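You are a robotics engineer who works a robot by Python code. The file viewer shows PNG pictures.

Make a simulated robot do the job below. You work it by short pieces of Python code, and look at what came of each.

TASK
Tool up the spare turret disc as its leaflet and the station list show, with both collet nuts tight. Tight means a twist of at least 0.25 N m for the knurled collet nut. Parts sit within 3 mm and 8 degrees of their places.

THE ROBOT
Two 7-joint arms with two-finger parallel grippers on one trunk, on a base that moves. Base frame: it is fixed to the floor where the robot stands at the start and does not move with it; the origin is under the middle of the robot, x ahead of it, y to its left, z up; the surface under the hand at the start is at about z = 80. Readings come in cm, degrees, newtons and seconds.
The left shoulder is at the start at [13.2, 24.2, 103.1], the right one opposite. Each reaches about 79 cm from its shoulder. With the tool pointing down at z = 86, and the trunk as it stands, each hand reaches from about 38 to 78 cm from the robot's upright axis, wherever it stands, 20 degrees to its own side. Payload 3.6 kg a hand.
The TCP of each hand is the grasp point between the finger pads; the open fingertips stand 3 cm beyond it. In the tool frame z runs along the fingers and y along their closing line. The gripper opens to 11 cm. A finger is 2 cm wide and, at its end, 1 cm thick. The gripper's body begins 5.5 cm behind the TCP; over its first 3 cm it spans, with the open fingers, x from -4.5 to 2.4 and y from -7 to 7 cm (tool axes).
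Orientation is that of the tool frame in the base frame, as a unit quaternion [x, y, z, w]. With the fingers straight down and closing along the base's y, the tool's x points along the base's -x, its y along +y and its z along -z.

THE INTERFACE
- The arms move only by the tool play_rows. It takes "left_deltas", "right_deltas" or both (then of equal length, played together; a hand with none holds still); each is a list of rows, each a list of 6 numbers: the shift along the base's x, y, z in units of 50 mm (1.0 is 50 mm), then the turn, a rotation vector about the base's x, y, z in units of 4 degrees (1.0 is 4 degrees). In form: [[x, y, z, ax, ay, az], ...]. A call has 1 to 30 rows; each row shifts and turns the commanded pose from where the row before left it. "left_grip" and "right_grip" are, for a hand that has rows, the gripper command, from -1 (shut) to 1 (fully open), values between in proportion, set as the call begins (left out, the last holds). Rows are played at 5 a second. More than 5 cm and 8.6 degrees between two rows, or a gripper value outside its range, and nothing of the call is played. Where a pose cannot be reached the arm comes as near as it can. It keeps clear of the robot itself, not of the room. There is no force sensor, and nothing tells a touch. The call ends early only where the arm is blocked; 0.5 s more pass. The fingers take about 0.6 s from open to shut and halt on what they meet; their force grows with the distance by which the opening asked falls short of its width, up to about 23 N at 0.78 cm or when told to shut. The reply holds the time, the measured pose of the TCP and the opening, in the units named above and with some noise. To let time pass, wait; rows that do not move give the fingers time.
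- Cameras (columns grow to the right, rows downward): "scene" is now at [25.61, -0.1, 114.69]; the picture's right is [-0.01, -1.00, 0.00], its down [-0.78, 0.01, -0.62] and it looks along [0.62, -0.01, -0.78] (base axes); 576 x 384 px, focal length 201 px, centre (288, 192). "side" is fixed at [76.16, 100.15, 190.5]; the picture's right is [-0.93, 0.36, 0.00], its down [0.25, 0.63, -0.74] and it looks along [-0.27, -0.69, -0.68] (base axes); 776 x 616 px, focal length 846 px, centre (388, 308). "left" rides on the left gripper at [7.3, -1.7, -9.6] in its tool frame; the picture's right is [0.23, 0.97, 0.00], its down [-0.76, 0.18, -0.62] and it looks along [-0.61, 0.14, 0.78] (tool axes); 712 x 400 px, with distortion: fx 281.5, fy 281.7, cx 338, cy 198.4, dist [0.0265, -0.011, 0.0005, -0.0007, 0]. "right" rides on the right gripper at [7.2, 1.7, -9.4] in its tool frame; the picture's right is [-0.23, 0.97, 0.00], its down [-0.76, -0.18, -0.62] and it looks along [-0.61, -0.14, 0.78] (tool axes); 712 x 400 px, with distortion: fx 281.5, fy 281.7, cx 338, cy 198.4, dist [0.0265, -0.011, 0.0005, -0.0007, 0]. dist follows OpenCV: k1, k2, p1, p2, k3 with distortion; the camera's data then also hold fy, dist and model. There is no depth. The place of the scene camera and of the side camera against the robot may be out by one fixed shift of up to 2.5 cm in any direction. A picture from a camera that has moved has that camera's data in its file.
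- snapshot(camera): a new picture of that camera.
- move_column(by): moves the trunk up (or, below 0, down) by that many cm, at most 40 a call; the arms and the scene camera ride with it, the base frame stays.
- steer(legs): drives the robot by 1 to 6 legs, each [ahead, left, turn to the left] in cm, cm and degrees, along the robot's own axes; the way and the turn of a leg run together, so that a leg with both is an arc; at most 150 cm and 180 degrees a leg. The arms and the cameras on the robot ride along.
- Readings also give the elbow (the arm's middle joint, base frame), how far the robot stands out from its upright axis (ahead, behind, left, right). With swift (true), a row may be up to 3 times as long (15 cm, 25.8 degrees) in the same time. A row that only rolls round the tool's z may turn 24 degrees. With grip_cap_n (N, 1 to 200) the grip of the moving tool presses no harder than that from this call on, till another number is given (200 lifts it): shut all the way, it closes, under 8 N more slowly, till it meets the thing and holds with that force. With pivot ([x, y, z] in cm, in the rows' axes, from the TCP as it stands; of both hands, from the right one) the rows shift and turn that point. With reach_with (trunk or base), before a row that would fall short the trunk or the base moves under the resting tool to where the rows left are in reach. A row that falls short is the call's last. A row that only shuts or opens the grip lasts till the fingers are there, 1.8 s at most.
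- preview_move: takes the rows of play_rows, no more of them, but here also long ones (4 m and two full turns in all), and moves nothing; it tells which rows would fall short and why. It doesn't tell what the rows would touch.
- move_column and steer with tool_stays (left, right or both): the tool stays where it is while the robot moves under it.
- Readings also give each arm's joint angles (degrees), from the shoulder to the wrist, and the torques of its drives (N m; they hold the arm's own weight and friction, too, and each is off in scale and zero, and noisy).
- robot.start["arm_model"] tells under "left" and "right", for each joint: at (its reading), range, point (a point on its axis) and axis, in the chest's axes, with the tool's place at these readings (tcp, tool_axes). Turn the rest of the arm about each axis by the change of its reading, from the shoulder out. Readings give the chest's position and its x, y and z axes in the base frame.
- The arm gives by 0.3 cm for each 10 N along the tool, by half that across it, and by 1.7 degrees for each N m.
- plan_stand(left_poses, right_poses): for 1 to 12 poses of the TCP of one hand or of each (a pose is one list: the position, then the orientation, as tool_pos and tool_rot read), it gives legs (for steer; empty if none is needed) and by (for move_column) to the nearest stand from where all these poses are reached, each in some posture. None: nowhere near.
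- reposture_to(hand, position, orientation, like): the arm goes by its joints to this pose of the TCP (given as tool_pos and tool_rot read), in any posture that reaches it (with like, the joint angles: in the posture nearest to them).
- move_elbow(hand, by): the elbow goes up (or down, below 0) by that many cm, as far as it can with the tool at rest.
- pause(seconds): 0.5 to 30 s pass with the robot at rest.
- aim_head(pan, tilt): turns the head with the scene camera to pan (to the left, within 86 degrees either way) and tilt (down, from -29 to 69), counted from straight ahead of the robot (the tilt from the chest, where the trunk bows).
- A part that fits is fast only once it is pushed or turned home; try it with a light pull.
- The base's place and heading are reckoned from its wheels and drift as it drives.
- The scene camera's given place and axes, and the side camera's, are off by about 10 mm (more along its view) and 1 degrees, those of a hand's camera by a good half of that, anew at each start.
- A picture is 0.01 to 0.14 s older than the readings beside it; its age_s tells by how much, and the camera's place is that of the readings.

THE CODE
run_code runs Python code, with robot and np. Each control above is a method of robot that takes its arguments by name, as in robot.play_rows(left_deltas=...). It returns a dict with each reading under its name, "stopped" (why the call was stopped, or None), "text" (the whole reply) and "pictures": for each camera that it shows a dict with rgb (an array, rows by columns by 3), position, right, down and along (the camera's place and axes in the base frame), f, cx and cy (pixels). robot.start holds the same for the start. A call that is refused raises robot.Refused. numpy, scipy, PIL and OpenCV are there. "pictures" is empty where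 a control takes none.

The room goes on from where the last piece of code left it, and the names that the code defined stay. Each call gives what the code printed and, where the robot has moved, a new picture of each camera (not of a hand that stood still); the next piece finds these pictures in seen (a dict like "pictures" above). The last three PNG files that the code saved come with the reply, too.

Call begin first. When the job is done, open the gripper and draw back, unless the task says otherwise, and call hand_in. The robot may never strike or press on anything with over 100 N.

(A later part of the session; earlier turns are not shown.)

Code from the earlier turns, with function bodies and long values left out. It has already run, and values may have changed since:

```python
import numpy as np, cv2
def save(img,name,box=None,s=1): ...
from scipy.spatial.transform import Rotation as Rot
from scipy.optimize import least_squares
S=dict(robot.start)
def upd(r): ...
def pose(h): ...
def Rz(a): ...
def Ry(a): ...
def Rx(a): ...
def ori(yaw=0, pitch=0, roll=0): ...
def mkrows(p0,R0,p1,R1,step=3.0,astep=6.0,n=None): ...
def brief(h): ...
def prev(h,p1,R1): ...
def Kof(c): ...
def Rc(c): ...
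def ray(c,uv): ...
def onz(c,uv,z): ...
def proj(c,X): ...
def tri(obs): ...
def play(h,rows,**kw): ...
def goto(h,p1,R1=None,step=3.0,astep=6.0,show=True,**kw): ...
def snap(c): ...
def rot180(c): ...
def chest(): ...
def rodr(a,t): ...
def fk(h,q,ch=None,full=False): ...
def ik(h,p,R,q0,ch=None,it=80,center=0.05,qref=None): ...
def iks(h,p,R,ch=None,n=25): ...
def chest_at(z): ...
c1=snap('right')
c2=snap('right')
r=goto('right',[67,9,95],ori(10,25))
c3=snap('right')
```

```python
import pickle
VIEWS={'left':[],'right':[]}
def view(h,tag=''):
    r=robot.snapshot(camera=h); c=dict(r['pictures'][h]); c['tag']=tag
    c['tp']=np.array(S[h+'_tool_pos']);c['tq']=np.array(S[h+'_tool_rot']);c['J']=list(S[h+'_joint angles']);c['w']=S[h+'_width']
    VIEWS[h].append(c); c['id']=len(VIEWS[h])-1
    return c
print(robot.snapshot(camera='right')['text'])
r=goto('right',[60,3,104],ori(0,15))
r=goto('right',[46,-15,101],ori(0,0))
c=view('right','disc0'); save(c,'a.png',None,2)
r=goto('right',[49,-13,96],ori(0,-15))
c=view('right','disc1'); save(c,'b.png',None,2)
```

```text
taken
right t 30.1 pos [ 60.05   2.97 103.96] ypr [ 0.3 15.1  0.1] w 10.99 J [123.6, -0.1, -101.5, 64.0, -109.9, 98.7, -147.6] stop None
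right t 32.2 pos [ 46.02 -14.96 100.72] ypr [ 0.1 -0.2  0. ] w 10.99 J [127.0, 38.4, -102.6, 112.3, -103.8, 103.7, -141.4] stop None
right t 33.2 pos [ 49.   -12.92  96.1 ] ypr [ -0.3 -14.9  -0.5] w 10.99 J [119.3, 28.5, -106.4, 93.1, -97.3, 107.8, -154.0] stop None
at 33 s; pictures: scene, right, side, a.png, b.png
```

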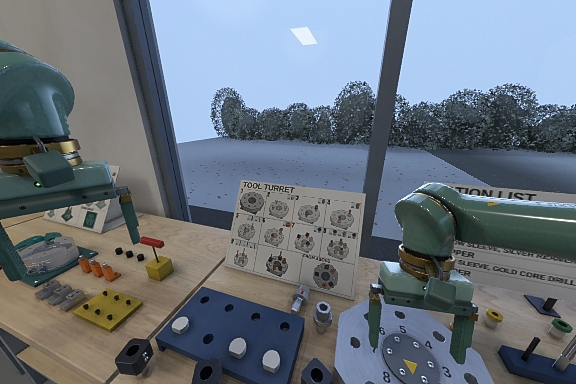

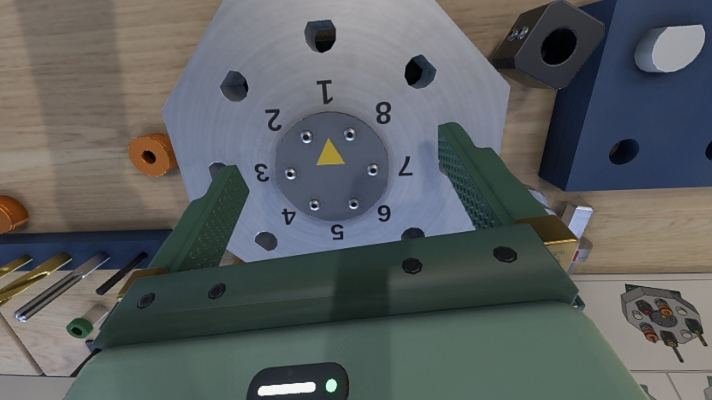

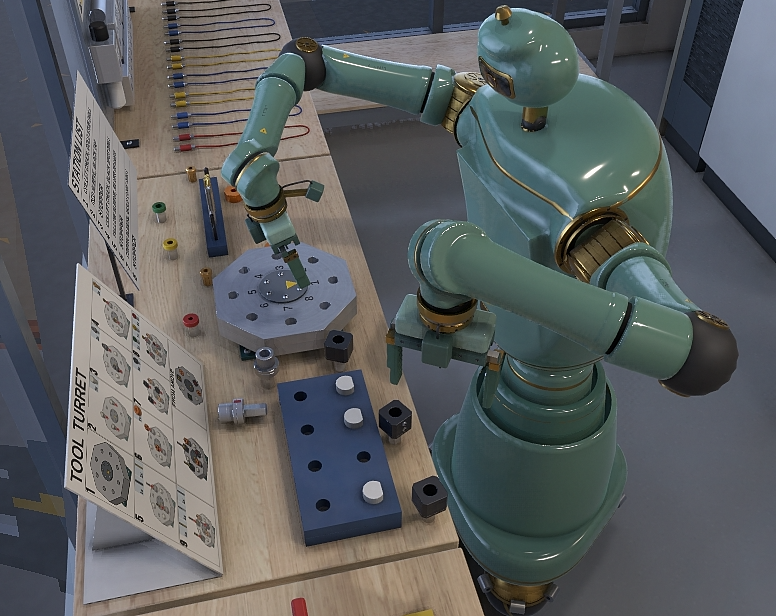

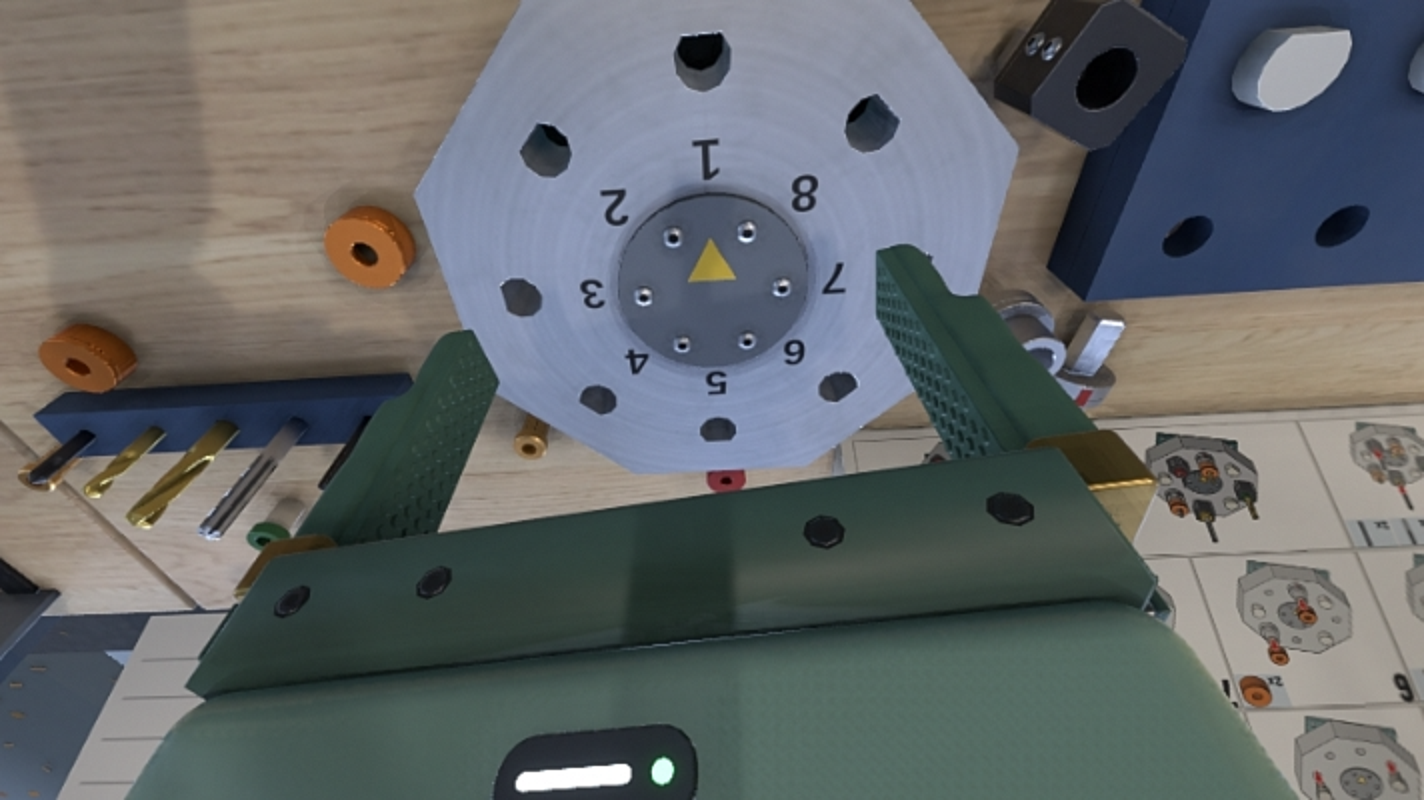

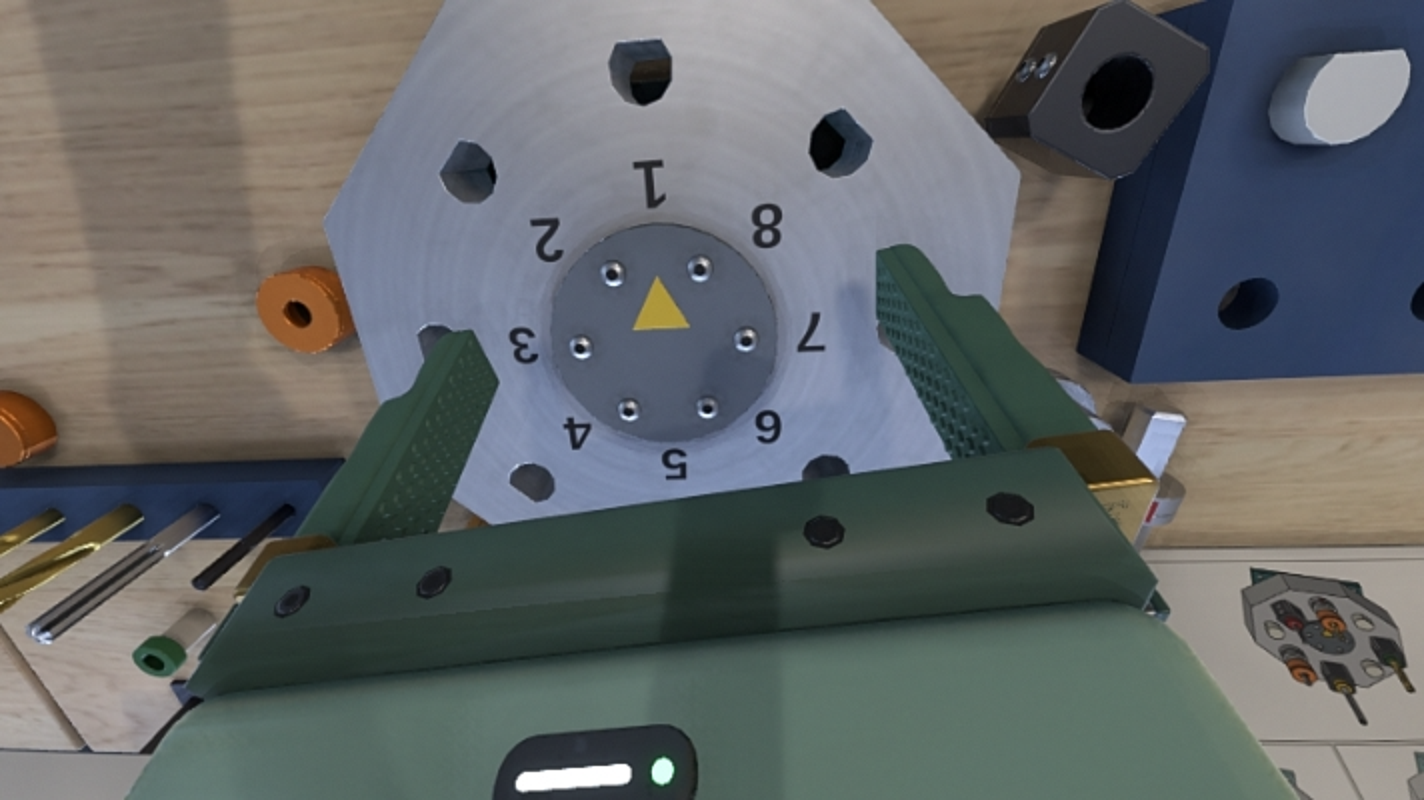

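```python
for i in range(4):
    r=upd(robot.pause(seconds=0.5)); c=snap('right'); print(r['right_tool_pos'],r['right_tool_rot'],c['position'],np.round(c['along'],4).tolist(),r['right_joint torques'])
C0=np.array([51,-14.6,0])
def lookpose(target,yaw,z,back=4.5,pitch=0,side=0):
    p=np.array([target[0],target[1],z],float)+Rz(yaw).apply([-back,side,0])
    return p,ori(yaw,pitch)
for yaw,z,back,pitch in ((-45,99,4,0),(-90,99,4,0),(-135,101,4,0),(-180,99,4,0),(-225,99,4,0)):
    pp,o=lookpose(C0,yaw,z,back,pitch)
    t=prev('right',pp,o); print(t)
    if not t.startswith('every'): break
    goto('right',pp,o); robot.pause(seconds=0.5); view('right','disc')
def sheet(cs,name,cols=2,s=1.0):
    ims=[c['rgb'] if isinstance(c,dict) else c for c in cs]
    H=max(i.shape[0] for i in ims);W=max(i.shape[1] for i in ims);rows=(len(ims)+cols-1)//cols
    out=np.zeros((rows*H,cols*W,3),np.uint8)
    for k,i in enumerate(ims): out[(k//cols)*H:(k//cols)*H+i.shape[0],(k%cols)*W:(k%cols)*W+i.shape[1]]=i
    save(out,name,None,s)
sheet(VIEWS['right'][2:],'a.png')
```

```text
[48.99, -12.94, 96.1] [0.002, 0.992, -0.003, -0.128] [ 44.3  -11.16 107.1 ] [0.3882, -0.1488, -0.9095] [17.04, 0.64, 9.88, -1.13, 0.12, 0.14, 0.02]
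[48.99, -12.95, 96.1] [0.002, 0.992, -0.003, -0.128] [ 44.3  -11.16 107.1 ] [0.3884, -0.149, -0.9094] [16.82, 0.25, 9.84, -1.06, 0.15, 0.14, 0.01]
[49.0, -12.95, 96.1] [0.002, 0.992, -0.003, -0.128] [ 44.3  -11.16 107.1 ] [0.3883, -0.149, -0.9095] [16.48, -0.38, 9.73, -1.38, 0.14, 0.16, 0.01]
[48.99, -12.95, 96.1] [0.002, 0.992, -0.003, -0.128] [ 44.3  -11.16 107.09] [0.3883, -0.149, -0.9095] [16.7, -0.43, 9.7, -1.34, 0.15, 0.11, 0.05]
every row is in reach
right t 37.3 pos [ 48.23 -11.77  99.31] ypr [-44.9  -0.3   0.1] w 10.99 J [122.0, 32.2, -100.4, 106.1, -106.5, 103.1, -95.4] stop None
every row is in reach
right t 39.7 pos [ 51.03 -10.43  98.95] ypr [-90.1   0.1  -0.4] w 10.99 J [118.7, 27.8, -98.3, 97.6, -109.6, 106.2, -55.0] stop None
every row is in reach
right t 42.1 pos [ 53.95 -11.82 101.14] ypr [-135.1    0.1    0.2] w 10.99 J [117.4, 27.3, -94.7, 89.9, -114.0, 112.9, -19.5] stop None
every row is in reach
right t 44.5 pos [ 54.79 -14.8   98.94] ypr [179.9  -0.    0.1] w 10.99 J [112.4, 31.5, -91.6, 90.8, -119.5, 114.4, 21.8] stop None
every row is in reach
right t 47.0 pos [ 53.76 -17.37  98.72] ypr [135.3  -0.    0. ] w 10.99 J [109.0, 36.4, -86.8, 94.9, -124.6, 119.0, 63.2] stop None
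at 47 s; pictures: scene, right, side, a.png
```

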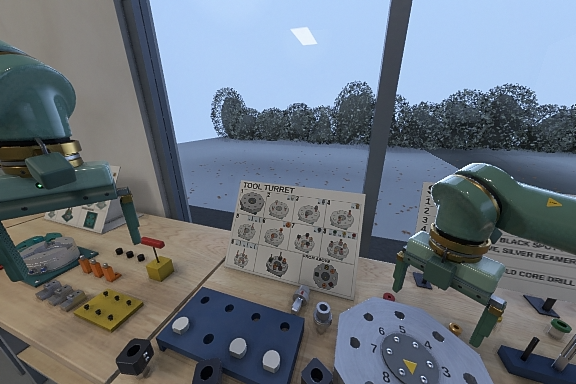

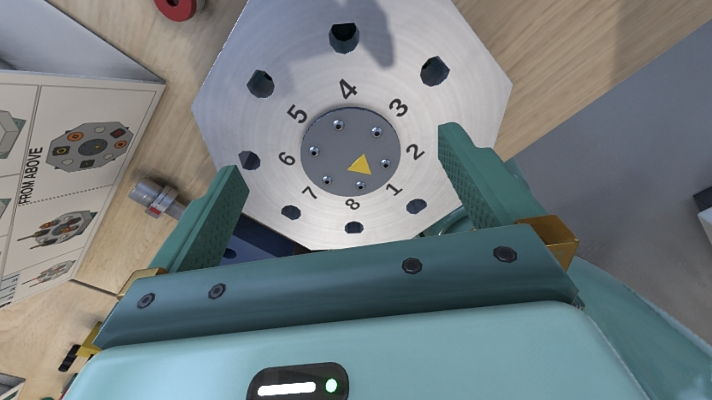

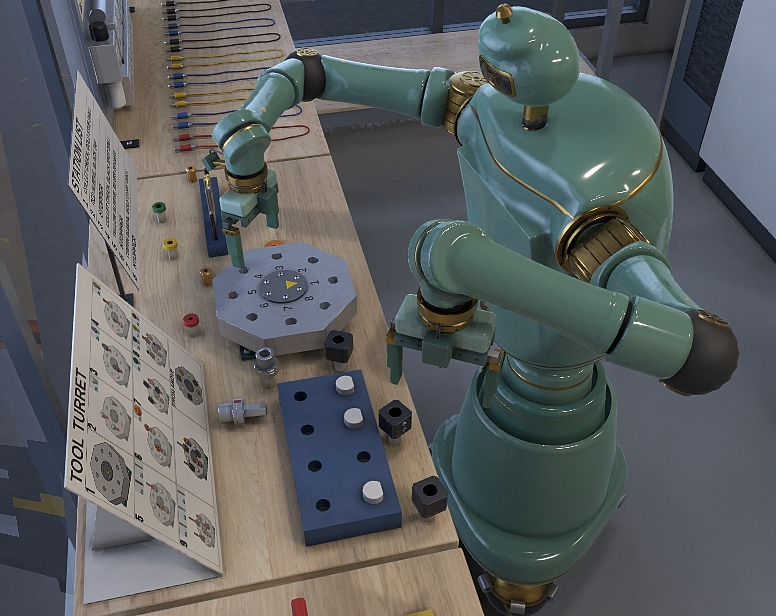

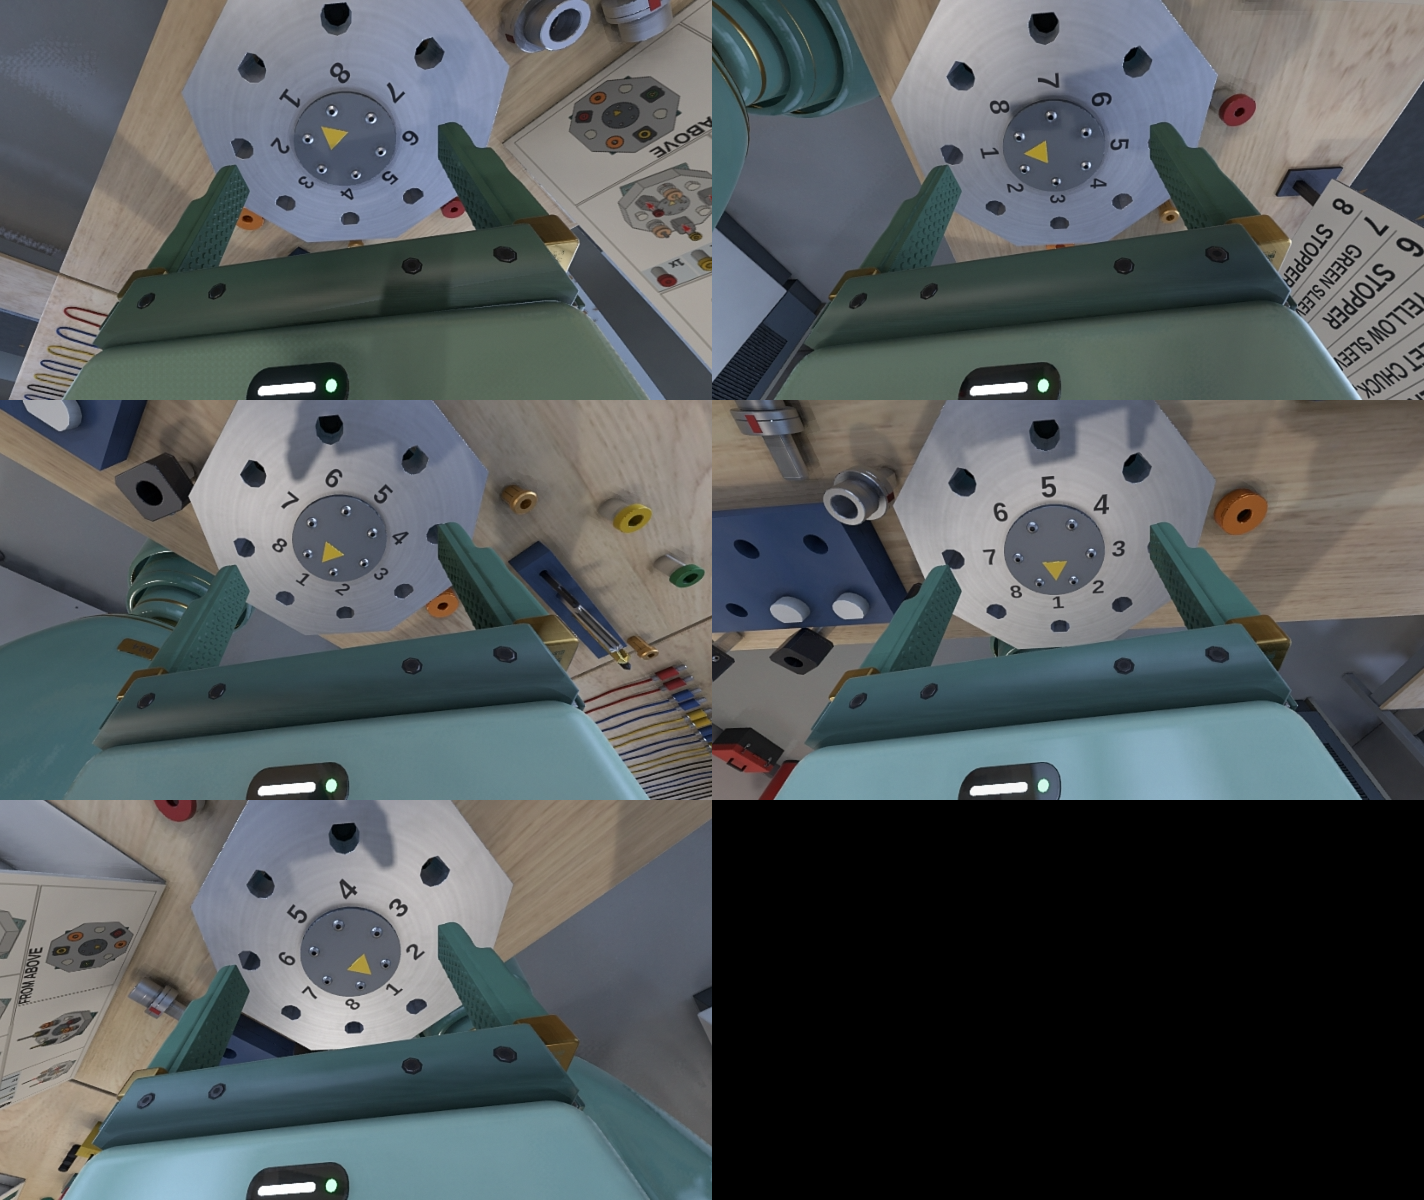

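```python
def aimpose(target,yaw,pitch,roll,dist,uv=(345,110),h='right'):
    # tool pose so that target is seen at pixel uv at given distance
    R=ori(yaw,pitch,roll)
    cp_,cR_=MOUNT[h]
    d=np.array([(uv[0]-338)/281.5,(uv[1]-198.4)/281.7,1]);d/=np.linalg.norm(d)
    Xt=cp_+cR_@d*dist
    return np.array(target,float)-R.apply(Xt),R
MOUNT={}
for h in('right',):
    ps=[];Rs=[]
    for c in VIEWS[h]:
        R=Rot.from_quat(c['tq']); ps.append(R.inv().apply(np.array(c['position'])-c['tp'])); Rs.append((R.inv()*Rot.from_matrix(Rc(c))).as_quat())
    print(np.array(ps)); MOUNT[h]=(np.mean(ps,0),Rot.from_quat(Rs).mean().as_matrix())
    print(np.degrees((Rot.from_quat(Rs)*Rot.from_quat(Rs).mean().inv()).as_rotvec()))
print(MOUNT)
T=[51,-14.6,88.3]
for yaw,pitch,roll,dist in ((-200,-20,0,28),(-150,0,20,26),(-110,-20,-15,24),(-70,15,0,27),(-40,0,-22,25),(-10,0,22,26),(-10,-22,0,31),(-10,20,0,27)):
    pp,o=aimpose(T,yaw,pitch,roll,dist)
    t=prev('right',pp,o); print(pp,t[:150])
    if not t.startswith('every') or pp[2]<97.5: continue
    goto('right',pp,o); upd(robot.pause(seconds=0.5)); view('right','disc')
sheet(VIEWS['right'][7:],'a.png')
```

```text
[[ 7.39  1.64 -9.4 ]
 [ 7.29  1.66 -9.55]
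 [ 7.34  1.59 -9.45]
 [ 7.2   1.49 -9.43]
 [ 7.09  1.47 -9.25]
 [ 7.    1.55 -9.39]
 [ 7.21  1.62 -9.56]]
[[ 0.13  0.01  0.1 ]
 [-0.02  0.05  0.04]
 [ 0.13  0.06 -0.02]
 [-0.17 -0.02 -0.1 ]
 [-0.02 -0.04  0.  ]
 [ 0.03  0.09 -0.06]
 [-0.09 -0.14  0.04]]
{'right': (array([ 7.22,  1.58, -9.43]), array([[-0.23, -0.76, -0.61],
       [ 0.97, -0.18, -0.14],
       [-0.  , -0.62,  0.78]]))}
[ 48.07 -13.57 104.92] every row is in reach
right t 49.1 pos [ 48.05 -13.57 105.14] ypr [160.  -20.1   0.1] w 10.99 J [122.0, 34.6, -88.9, 116.5, -131.6, 121.0, 59.3] stop None
[ 50.21  -9.12 102.19] every row is in reach
right t 51.8 pos [ 50.22  -9.22 102.24] ypr [-149.9    0.1   19.9] w 10.99 J [127.0, 17.8, -103.0, 99.4, -121.3, 118.7, 7.1] stop None
[ 52.94 -18.53 100.56] every row is in reach
right t 54.9 pos [ 53.01 -18.5  100.78] ypr [-110.1  -20.   -14.5] w 10.99 J [110.2, 46.0, -88.5, 91.6, -94.8, 102.2, -58.1] stop None
[ 48.79  -8.59 102.88] every row is in reach
right t 57.8 pos [ 48.7   -8.46 102.85] ypr [-70.2  15.   -0.1] w 10.99 J [129.3, 17.9, -103.8, 98.9, -112.4, 115.7, -71.9] stop None
[ 52.96  -9.62 101.22] every row is in reach
right t 60.0 pos [ 52.85  -9.75 101.26] ypr [-39.8  -0.3 -21.9] w 10.99 J [127.4, 8.3, -116.1, 71.6, -101.4, 125.3, -129.8] stop None
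[ 48.   -19.78 102.  ] every row is in reach
right t 62.7 pos [ 48.1  -19.86 101.83] ypr [-10.    0.3  21.9] w 10.99 J [119.9, 57.4, -95.7, 113.2, -95.3, 88.7, -141.1] stop None
[ 54.72 -15.04 107.79] right hand would fall short: row 4 (row 4: joint 7 at its end (1 is at the shoulder); short by 0.9 cm and 3.0 degrees; another posture of the arm reac
[ 43.46 -13.29 102.27] every row is in reach
right t 64.8 pos [ 43.42 -13.24 102.23] ypr [-9.7 20.  -0. ] w 10.99 J [131.7, 37.1, -101.6, 129.3, -119.2, 101.2, -111.0] stop None
at 65 s; pictures: scene, right, side, a.png
```

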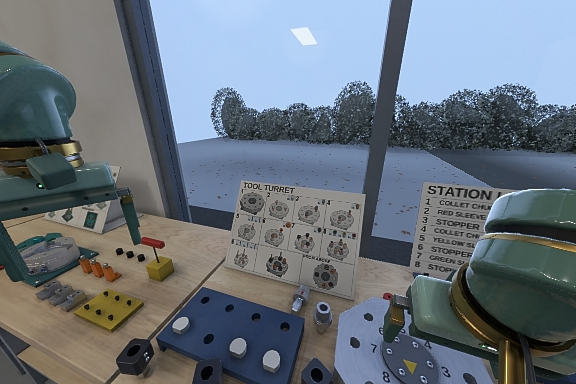

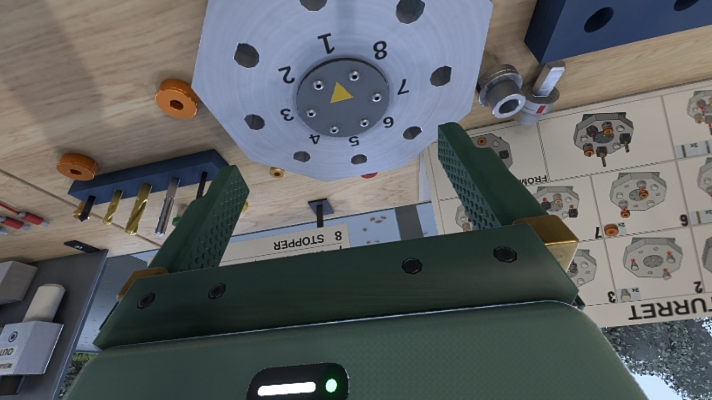

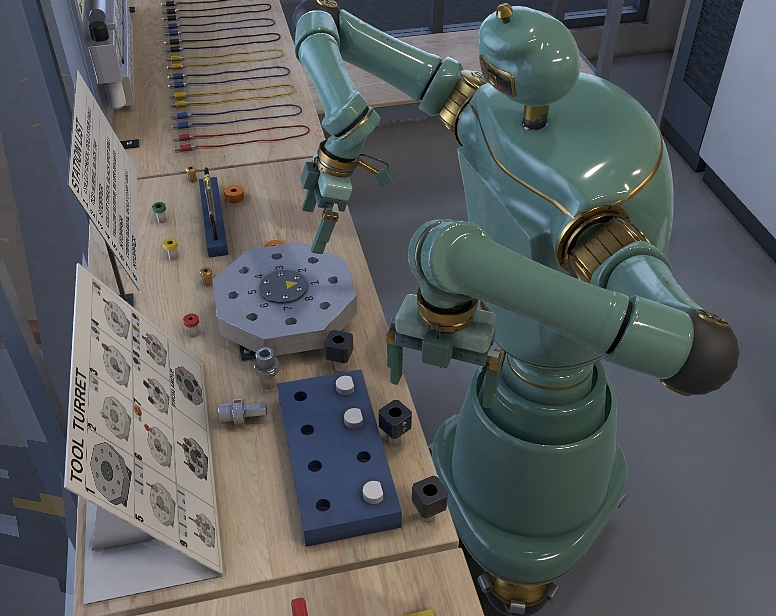

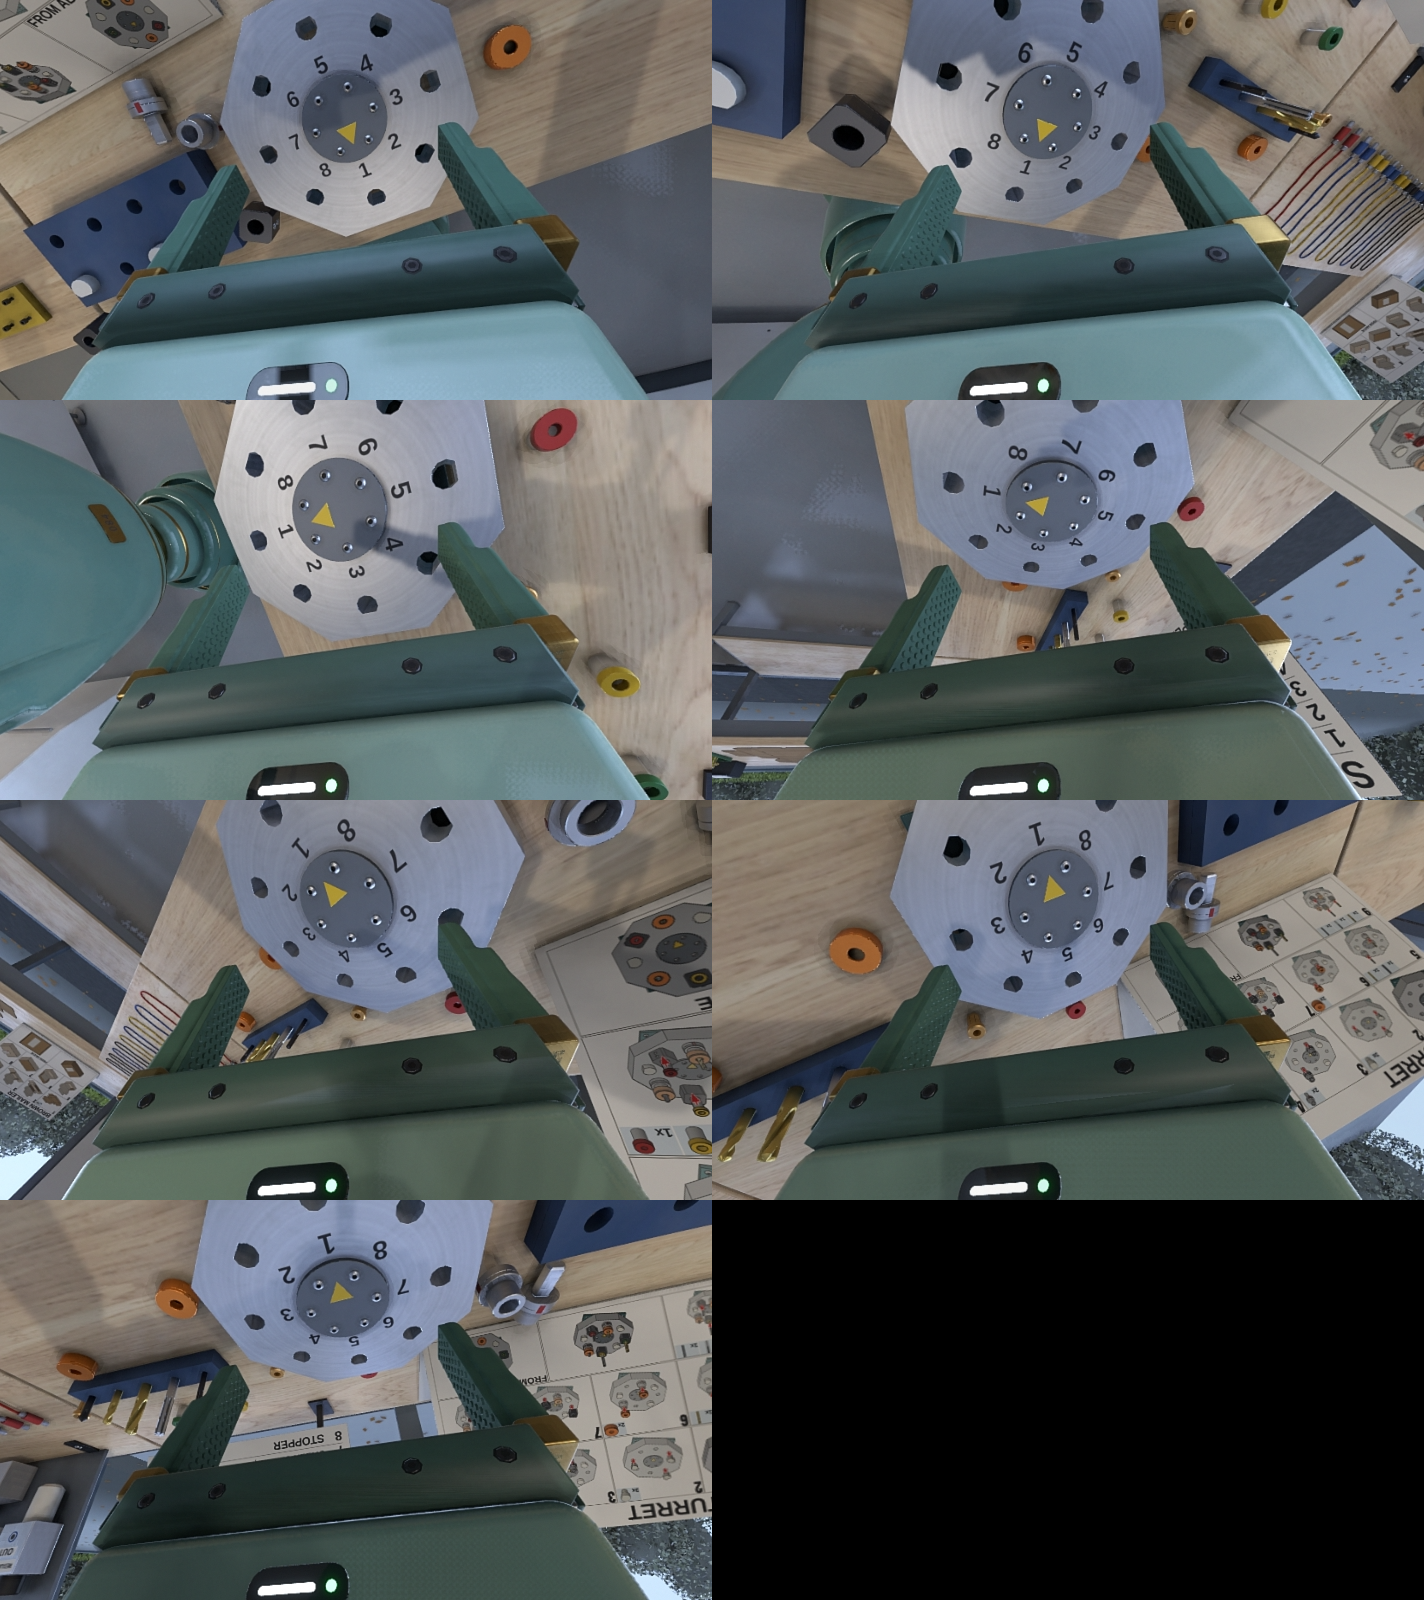

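```python
h='right';ps=[];Rs=[]
for c in VIEWS[h][7:]:
    R=Rot.from_quat(c['tq']); ps.append(R.inv().apply(np.array(c['position'])-c['tp'])); Rs.append((R.inv()*Rot.from_matrix(Rc(c))).as_quat())
print(np.array(ps)); MOUNT[h]=(np.mean(ps,0),Rot.from_quat(Rs).mean().as_matrix())
print(np.degrees((Rot.from_quat(Rs)*Rot.from_quat(Rs).mean().inv()).as_rotvec()))
print(MOUNT)
CAL={'right':np.zeros(6),'left':np.zeros(6)}   # correction in camera frame: shift (cm), rotvec (rad)
def cal(c,h='right',x=None):
    x=CAL[h] if x is None else x
    R=Rc(c); d=dict(c); d['position']=np.array(c['position'])+R@x[:3]
    R2=R@Rot.from_rotvec(x[3:6]).as_matrix(); d['right'],d['down'],d['along']=R2.T
    return d
def projf(c,X):
    Y=(np.asarray(X,float)-np.array(c['position']))@Rc(c)
    x=Y[...,0]/Y[...,2];y=Y[...,1]/Y[...,2]
    k1,k2,p1,p2,k3=c.get('dist',np.zeros(5));r2=x*x+y*y;f=1+k1*r2+k2*r2*r2
    xd=x*f+2*p1*x*y+p2*(r2+2*x*x);yd=y*f+p1*(r2+2*y*y)+2*p2*x*y
    return np.stack([c['f']*xd+c['cx'],c.get('fy',c['f'])*yd+c['cy']],-1)
def rect(c,ctr,z,half,res=0.03,img=None,interp=cv2.INTER_CUBIC):
    # top view: up=+x, left=+y
    n=int(round(2*half/res))+1; g=(np.arange(n)-(n-1)/2)*res
    X=np.stack([ctr[0]-g[:,None]+0*g[None,:],ctr[1]-g[None,:]+0*g[:,None],np.full((n,n),z)],-1)
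    uv=projf(c,X).astype(np.float32)
    return cv2.remap(c['rgb'] if img is None else img,uv[...,0],uv[...,1],interp),X
# gripper mask for right camera (open)
GM={}
m=np.zeros((400,712),np.uint8)
cv2.fillPoly(m,[np.array([(60,400),(90,340),(114,292),(132,266),(160,258),(186,198),(218,162),(240,160),(254,190),(226,258),(474,224),(434,160),(435,120),(460,117),(478,142),(498,145),(548,210),(562,210),(584,240),(578,280),(600,310),(660,400)])],255)
GM['right']=m
ims=[rect(c,(51,-14.6),88.3,13,0.07)[0] for c in VIEWS['right']]
sheet(ims,'a.png',cols=4)
```

```text
[[ 7.16  1.61 -9.49]
 [ 7.12  1.47 -9.64]
 [ 7.21  1.6  -9.26]
 [ 7.13  1.56 -9.46]
 [ 7.18  1.76 -9.36]
 [ 7.29  1.69 -9.45]
 [ 7.36  1.68 -9.4 ]]
[[-0.06 -0.13  0.02]
 [ 0.04  0.06 -0.08]
 [-0.15 -0.01 -0.03]
 [ 0.04 -0.04  0.16]
 [ 0.04  0.11 -0.01]
 [ 0.08 -0.   -0.2 ]
 [ 0.02  0.    0.13]]
{'right': (array([ 7.21,  1.62, -9.44]), array([[-0.23, -0.76, -0.61],
       [ 0.97, -0.18, -0.14],
       [ 0.  , -0.62,  0.78]]))}
at 65 s; pictures: a.png
```

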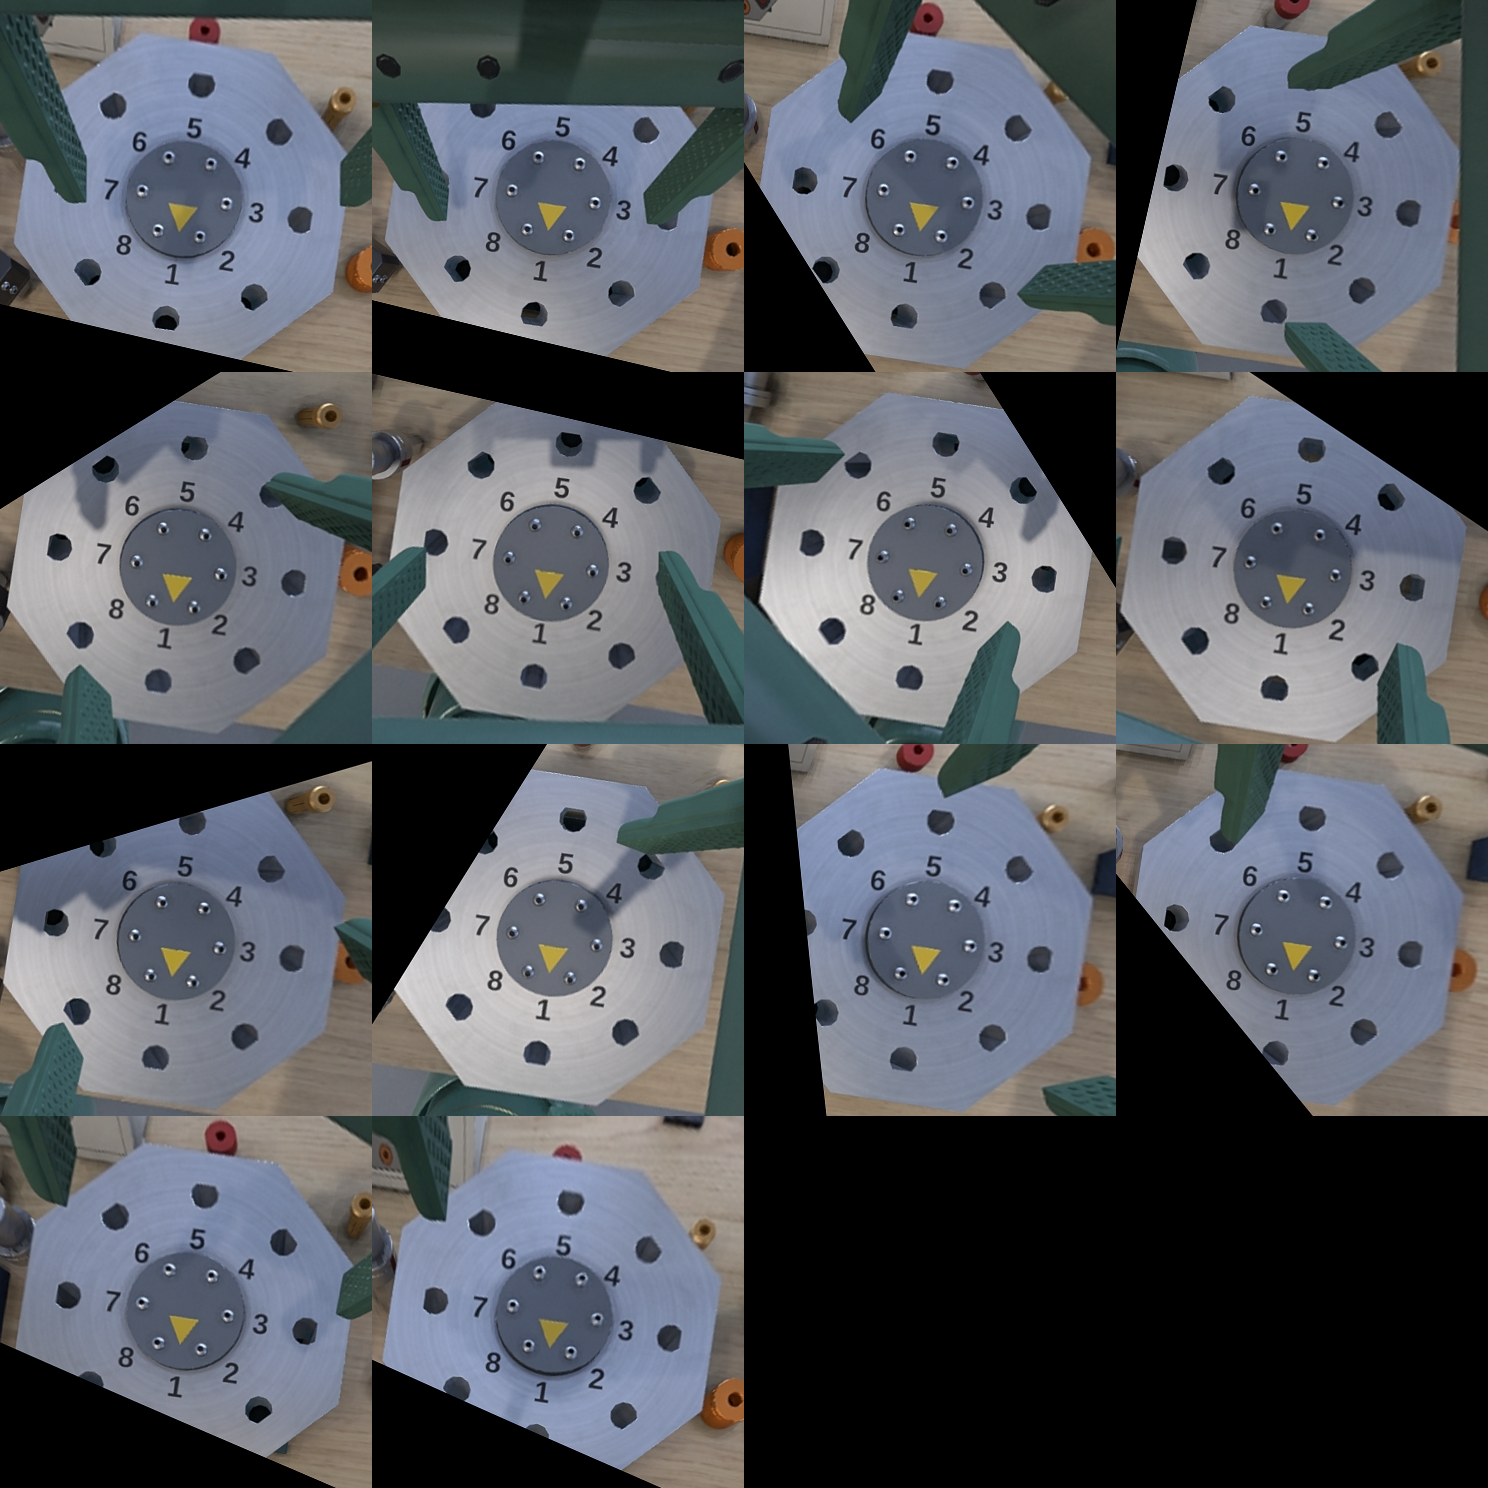

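```python
from scipy import ndimage as ndi
def gray(im): return im.astype(np.float32)@np.array([.3,.45,.25],np.float32)
def valid_mask(c,h,X):
    uv=projf(c,X).astype(np.float32)
    g=cv2.remap(255-GM[h],uv[...,0],uv[...,1],cv2.INTER_NEAREST,borderValue=0)
    return g>0
def blob(c,h,Xp,half,kind,res=0.025,z=None):
    im,X=rect(c,Xp,Xp[2],half,res)
    if not valid_mask(c,h,X).all(): return None
    g=gray(im); n=g.shape[0]
    yy,xx=np.mgrid[:n,:n]-(n-1)/2; rr=np.hypot(xx,yy)*res
    if kind=='tri':
        f=im.astype(np.float32); w=np.clip(((f[...,0]+f[...,1])/2-f[...,2]-0)/100,0,1)
        m=w>0.5
    else:
        ring=(rr>half*0.8)&(rr<half*1.0)
        bg=np.percentile(g[ring],65)
        if kind=='hole':
            # wall brightness varies: threshold relative
            m=g<0.76*bg
        else:
            m=g<0.72*bg
    lab,k=ndi.label(m)
    if k==0: return None
    best=None
    for i in range(1,k+1):
        mm=lab==i; a=mm.sum()*res*res
        if a<0.12: continue
        d=rr[mm].mean()
        if best is None or d<best[0]: best=(d,mm,a)
    if best is None: return None
    mm=best[1]
    if mm[0].any() or mm[-1].any() or mm[:,0].any() or mm[:,-1].any(): return None
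    if kind!='digit': mm=ndi.binary_fill_holes(mm)
    if kind=='digit':
        w=np.clip(bg-g,0,None)*ndi.binary_dilation(mm,iterations=4); w=np.clip(w-0.08*bg,0,None)
        Xc=(X*w[...,None]).sum((0,1))/w.sum()
    else: Xc=X[mm].mean(0)
    return Xc,mm.sum()*res*res
# coarse layout from view 7 (tile origin 1116,372)
def t2w(u,v): return np.array([51-(v-372-185.5)*0.07,-14.6-(u-1116-185.5)*0.07,88.3])
F0={'tri':t2w(1290,585)}
for k,uv in enumerate([(1274,688),(1365,666),(1412,587),(1391,497),(1312,448),(1221,471),(1174,550),(1195,640)]): F0['h%d'%(k+1)]=t2w(*uv)
for k,uv in enumerate([(1281,644),(1336,630),(1367,580),(1353,525),(1304,495),(1248,508),(1218,558),(1232,613)]): F0['d%d'%(k+1)]=t2w(*uv)
def extract(views,h,F,coarse=True,calx=None):
    obs=[]
    for c0 in views:
        c=cal(c0,h,calx); sh=np.zeros(3)
        if coarse:
            b=blob(c,h,F['tri'],2.2,'tri')
            if b is None: print('no tri',c0['id']); continue
            sh=b[0]-F['tri']
        for k,Xp in F.items():
            kind={'t':'tri','h':'hole','d':'digit'}[k[0]]
            b=blob(c,h,Xp+sh,{'tri':1.8,'hole':1.45,'digit':1.15}[kind],kind)
            if b is None: continue
            obs.append((c0['id'],k,projf(c,b[0]),b[1]))
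    return obs
obs=extract(VIEWS['right'],'right',F0)
print(len(obs))
for k in F0: print(k,np.round([o[3] for o in obs if o[1]==k],2))
```

```text
186
tri [1.69 1.76 1.81 1.88 1.87 1.82 1.86 1.85 1.93 1.9  1.9  1.89 1.82 1.63]
h1 [2.56 2.5  2.52 2.67 2.77 2.57 2.6  2.54]
h2 [2.55 2.45 2.51 2.55 2.57 2.61 2.64 2.53 2.51 2.63 2.55]
h3 [2.56 2.55 2.57 2.5  2.67 2.7  2.6  2.61 2.56 2.55 2.65 2.57]
h4 [2.57 2.51 2.47 2.63 2.61 2.53 2.47 2.65]
h5 [2.62 2.62 2.62 2.58 2.69 2.6  2.64 2.6 ]
h6 [2.56 2.61 2.64 2.7  2.68 2.64 2.6 ]
h7 [2.65 2.64 2.67 2.72 2.66 2.63]
h8 [2.58 2.53 2.61 2.61 2.8  2.65]
d1 [0.61 0.62 0.62 0.61 0.64 0.65 0.68 0.65 0.66 0.62 0.61 0.64 0.63]
d2 [0.72 0.71 0.72 0.73 0.75 0.74 0.82 0.74 0.78 0.76 0.73 0.74 0.74]
d3 [0.73 0.73 0.74 0.71 0.75 0.76 0.75 0.74 0.74 0.77 0.74 0.75 0.77]
d4 [0.8  0.74 0.81 0.76 0.73 0.75 0.75 0.79 0.75 0.72 0.81 0.77 0.77 0.86]
d5 [0.89 0.9  0.8  0.79 0.81 0.79 0.85 0.79 0.8  0.84 0.86 0.91]
d6 [0.85 0.83 0.84 0.82 0.81 0.81 0.82 0.85 0.88 0.8  0.85 0.81 0.87 0.88]
d7 [0.6  0.52 0.57 0.57 0.58 0.57 0.6  0.61 0.58 0.58 0.57 0.55 0.58 0.6 ]
d8 [0.87 0.83 0.86 0.89 0.87 0.93 0.93 0.91 0.9  0.86 0.85 0.88 0.91]
at 65 s; pictures: none, as the robot has not moved
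```

```python
def cam_from_tool(c,h):
    R=Rot.from_quat(c['tq']); d=dict(c); d['position']=c['tp']+R.apply(MOUNT[h][0]); M=R.as_matrix()@MOUNT[h][1]; d['right'],d['down'],d['along']=M.T; return d
def ba(views,obs,F,h,mode='cam',fixF=False,verbose=True):
    V={c['id']:(c if mode=='cam' else cam_from_tool(c,h)) for c in views}
    keys=list(F); ki={k:i for i,k in enumerate(keys)}
    ids=sorted({o[0] for o in obs})
    grp={i:([ki[o[1]] for o in obs if o[0]==i],np.array([o[2] for o in obs if o[0]==i])) for i in ids}
    X0=np.array([F[k] for k in keys])
    def res(x):
        X=X0 if fixF else x[6:].reshape(-1,3); r=[]
        for i in ids: r.append((projf(cal(V[i],h,x[:6]),X[grp[i][0]])-grp[i][1]).ravel())
        r.append(x[:3]/0.6*0.3); r.append(x[3:6]/0.012*0.3)
        return np.concatenate(r)
    s=least_squares(res,np.r_[np.zeros(6),[] if fixF else X0.ravel()],loss='soft_l1',f_scale=0.7,x_scale='jac')
    r=s.fun[:-6].reshape(-1,2)
    if verbose:
        print(mode,'rms',np.sqrt((r**2).mean()),'cal',s.x[:3],np.degrees(s.x[3:6]))
        j=0
        for i in ids:
            n=len(grp[i][0]); print('  ',i,n,r[j:j+n].mean(0),r[j:j+n].std(0)); j+=n
    X=X0 if fixF else s.x[6:].reshape(-1,3)
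    return s.x[:6],{k:X[ki[k]] for k in keys}
xa,Fa=ba(VIEWS['right'],obs,F0,'right','cam')
xb,Fb=ba(VIEWS['right'],obs,F0,'right','tool')
for k in Fa: print(k,Fa[k],Fb[k])
```

```text
cam rms 0.6202433630732648 cal [-0.05  0.12 -1.3 ] [ 0.04  0.59 -0.87]
   0 15 [0.36 1.08] [0.17 0.32]
   1 9 [ 0.06 -0.  ] [0.15 0.1 ]
   2 14 [-0.35 -0.07] [0.4  0.19]
   3 13 [-0.62 -0.93] [0.1  0.25]
   4 14 [ 0.23 -0.4 ] [0.22 0.31]
   5 13 [0.04 0.11] [0.16 0.16]
   6 12 [0.07 0.09] [0.21 0.28]
   7 15 [ 0.3  -0.31] [0.2  0.19]
   8 13 [ 0.35 -0.16] [0.27 0.16]
   9 14 [-0.08  1.61] [0.16 0.13]
   10 14 [-0.32 -0.81] [0.14 0.28]
   11 13 [-0.33 -0.46] [0.25 0.39]
   12 15 [-0.24  0.18] [0.22 0.26]
   13 12 [0.52 1.32] [0.21 0.36]
tool rms 0.5031935338218696 cal [ 0.21  0.19 -1.38] [ 0.01 -0.05 -0.33]
   0 15 [-0.46  0.07] [0.24 0.35]
   1 9 [0.04 0.49] [0.31 0.24]
   2 14 [-0.85 -0.58] [0.36 0.17]
   3 13 [ 0.22 -0.55] [0.15 0.37]
   4 14 [ 0.15 -0.23] [0.24 0.18]
   5 13 [0.04 0.52] [0.27 0.31]
   6 12 [-0.09  0.35] [0.17 0.31]
   7 15 [ 0.21 -0.82] [0.09 0.15]
   8 13 [-0.36  0.36] [0.16 0.24]
   9 14 [ 0.58 -0.05] [0.19 0.16]
   10 14 [-0.6   0.72] [0.17 0.18]
   11 13 [ 0.39 -0.66] [0.15 0.15]
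   12 15 [0.26 0.08] [0.27 0.19]
   13 12 [0.15 0.55] [0.14 0.19]
tri [ 49.11 -14.05  87.87] [ 49.22 -14.07  87.98]
h1 [ 41.36 -13.    87.32] [ 41.49 -12.92  87.41]
h2 [ 43.11 -19.76  87.24] [ 43.15 -19.67  87.4 ]
h3 [ 49.14 -23.24  87.28] [ 49.12 -23.24  87.43]
h4 [ 55.89 -21.45  87.32] [ 55.91 -21.6   87.39]
h5 [ 59.38 -15.41  87.33] [ 59.44 -15.59  87.45]
h6 [57.6  -8.73 87.36] [57.81 -8.81 87.34]
h7 [51.55 -5.18 87.29] [51.79 -5.24 87.42]
h8 [44.84 -6.99 87.25] [45.04 -6.96 87.51]
d1 [ 44.67 -13.46  87.35] [ 44.8  -13.41  87.5 ]
d2 [ 45.83 -17.66  87.33] [ 45.89 -17.61  87.48]
d3 [ 49.58 -19.89  87.35] [ 49.62 -19.91  87.48]
d4 [ 53.78 -18.78  87.35] [ 53.81 -18.87  87.46]
d5 [ 56.01 -14.94  87.4 ] [ 56.09 -15.07  87.49]
d6 [ 54.85 -10.74  87.39] [ 55.   -10.84  87.46]
d7 [51.31 -8.64 87.39] [51.48 -8.69 87.48]
d8 [46.92 -9.7  87.35] [47.1  -9.69 87.48]
at 65 s; pictures: none, as the robot has not moved
```

```python
h='right'
for c in VIEWS[h]:
    d=cam_from_tool(c,h); pf,Rf=fk(h,c['J'])
    print(c['id'],c['tp'],'cam-tool',np.array(c['position'])-d['position'],np.degrees(Rot.from_matrix(Rc(c)@Rc(d).T).as_rotvec()),' fk-tool',pf-c['tp'],np.degrees(Rot.from_matrix(Rf@Rot.from_quat(c['tq']).as_matrix().T).as_rotvec()))
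def ba2(views,obs,F,h,extra):
    Va={c['id']:c for c in views};Vb={c['id']:cam_from_tool(c,h) for c in views}
    keys=list(F); ki={k:i for i,k in enumerate(keys)}
    ids=sorted({o[0] for o in obs})
    grp={i:([ki[o[1]] for o in obs if o[0]==i],np.array([o[2] for o in obs if o[0]==i])) for i in ids}
    X0=np.array([F[k] for k in keys])
    def res(x):
        e=x[6:12]*extra;X=x[12:].reshape(-1,3); r=[]
        for i in ids:
            c=dict(Va[i]); c['position']=Va[i]['position']*(1-e[0])+Vb[i]['position']*e[0]
            M=Rc(Va[i])*(1-e[1])+Rc(Vb[i])*e[1]; c['right'],c['down'],c['along']=M.T
            c['f']*=1+e[2];c['fy']*=1+e[2];c['cx']+=e[3];c['cy']+=e[4];c['dist']=c['dist']+np.array([e[5],0,0,0,0])
            r.append((projf(cal(c,h,x[:6]),X[grp[i][0]])-grp[i][1]).ravel())
        r.append(x[6:12]*1e-3)
        return np.concatenate(r)
    s=least_squares(res,np.r_[np.zeros(12),X0.ravel()],x_scale='jac')
    print(extra,'rms',np.sqrt((s.fun[:-6]**2).mean()),s.x[:3],np.degrees(s.x[3:6]),np.round(s.x[6:12],3).tolist(),s.x[12:].reshape(-1,3)[1:].mean(0))
for ex in ([1,0,0,0,0,0],[1,1,0,0,0,0],[0,0,1,1,1,1],[1,1,1,1,1,1]): ba2(VIEWS[h],obs,F0,h,np.array(ex))
```

```text
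0 [ 46.02 -14.96 100.72] cam-tool [-0.19  0.02 -0.04] [-0.09 -0.06 -0.01]  fk-tool [-0.18 -0.06  0.42] [-0.13 -0.17 -0.11]
1 [ 49.   -12.92  96.1 ] cam-tool [-0.06  0.04  0.13] [ 0.07 -0.02  0.03]  fk-tool [-0.14 -0.06  0.45] [ 0.09 -0.13  0.05]
2 [ 48.23 -11.77  99.31] cam-tool [-0.12  0.07  0.01] [-0.07  0.06  0.1 ]  fk-tool [-0.23 -0.02  0.24] [-0.   -0.3  -0.06]
3 [ 51.03 -10.43  98.95] cam-tool [-0.13 -0.01 -0.01] [-0.09 -0.21  0.18]  fk-tool [-0.16 -0.    0.25] [-0.01 -0.3  -0.12]
4 [ 53.95 -11.82 101.14] cam-tool [-0.19  0.02 -0.19] [-0.11  0.04  0.08]  fk-tool [-0.15  0.   -0.08] [-0.03  0.09 -0.14]
5 [ 54.79 -14.8   98.94] cam-tool [-0.2   0.07 -0.05] [-0.01 -0.02  0.14]  fk-tool [-0.17  0.07  0.02] [ 0.05 -0.08 -0.07]
6 [ 53.76 -17.37  98.72] cam-tool [0.01 0.   0.12] [0.06 0.24 0.04]  fk-tool [-0.1   0.03  0.11] [-0.02 -0.03  0.11]
7 [ 48.1  -13.54 105.16] cam-tool [-0.05  0.03  0.04] [ 0.    0.14 -0.04]  fk-tool [ 0.04 -0.06  0.08] [ 0.02 -0.07 -0.07]
8 [ 50.18  -9.23 102.01] cam-tool [-0.18  0.14  0.14] [ 0.05 -0.01  0.09]  fk-tool [-0.13  0.03  0.18] [-0.   -0.06  0.06]
9 [ 52.99 -18.51 100.73] cam-tool [-0.05  0.08 -0.16] [-0.05 -0.14 -0.03]  fk-tool [-0.07 -0.05 -0.05] [-0.09 -0.07 -0.21]
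10 [ 48.75  -8.46 102.9 ] cam-tool [-0.04 -0.08  0.04] [-0.03 -0.02 -0.16]  fk-tool [-0.15 -0.05  0.06] [ 0.03 -0.14 -0.09]
11 [ 52.82  -9.76 101.29] cam-tool [ 0.08  0.06 -0.12] [ 0.04  0.1  -0.03]  fk-tool [-0.08 -0.03 -0.06] [ 0.02  0.18 -0.07]
12 [ 48.06 -19.84 101.88] cam-tool [-0.07  0.07  0.03] [-0.09 -0.06  0.18]  fk-tool [-0.04  0.02 -0.03] [-0.14 -0.14  0.09]
13 [ 43.56 -13.27 102.19] cam-tool [-0.12  0.08 -0.08] [ 0.03 -0.   -0.13]  fk-tool [-0.07 -0.02  0.08] [ 0.12 -0.02 -0.07]
[1 0 0 0 0 0] rms 0.4629183733281175 [ 0.04  0.15 -1.18] [ 0.1   0.27 -0.36] [0.575, -0.0, -0.0, -0.0, -0.0, -0.0] [ 50.42 -14.25  87.39]
[1 1 0 0 0 0] rms 0.42086955795917264 [ 0.12  0.15 -1.3 ] [ 0.01  0.14 -0.44] [0.645, 0.514, 0.0, 0.0, -0.0, 0.0] [ 50.43 -14.24  87.4 ]
[0 0 1 1 1 1] rms 0.6093270014319933 [-0.01  0.07 -1.15] [ 0.28  0.31 -0.76] [0.0, -0.0, -0.004, -0.82, -1.776, 0.005] [ 50.36 -14.22  87.35]
[1 1 1 1 1 1] rms 0.4204717838253633 [ 0.11  0.15 -1.32] [ 0.25  0.09 -0.44] [0.644, 0.515, 0.001, -0.277, -1.122, 0.006] [ 50.43 -14.25  87.41]
at 65 s; pictures: none, as the robot has not moved
```

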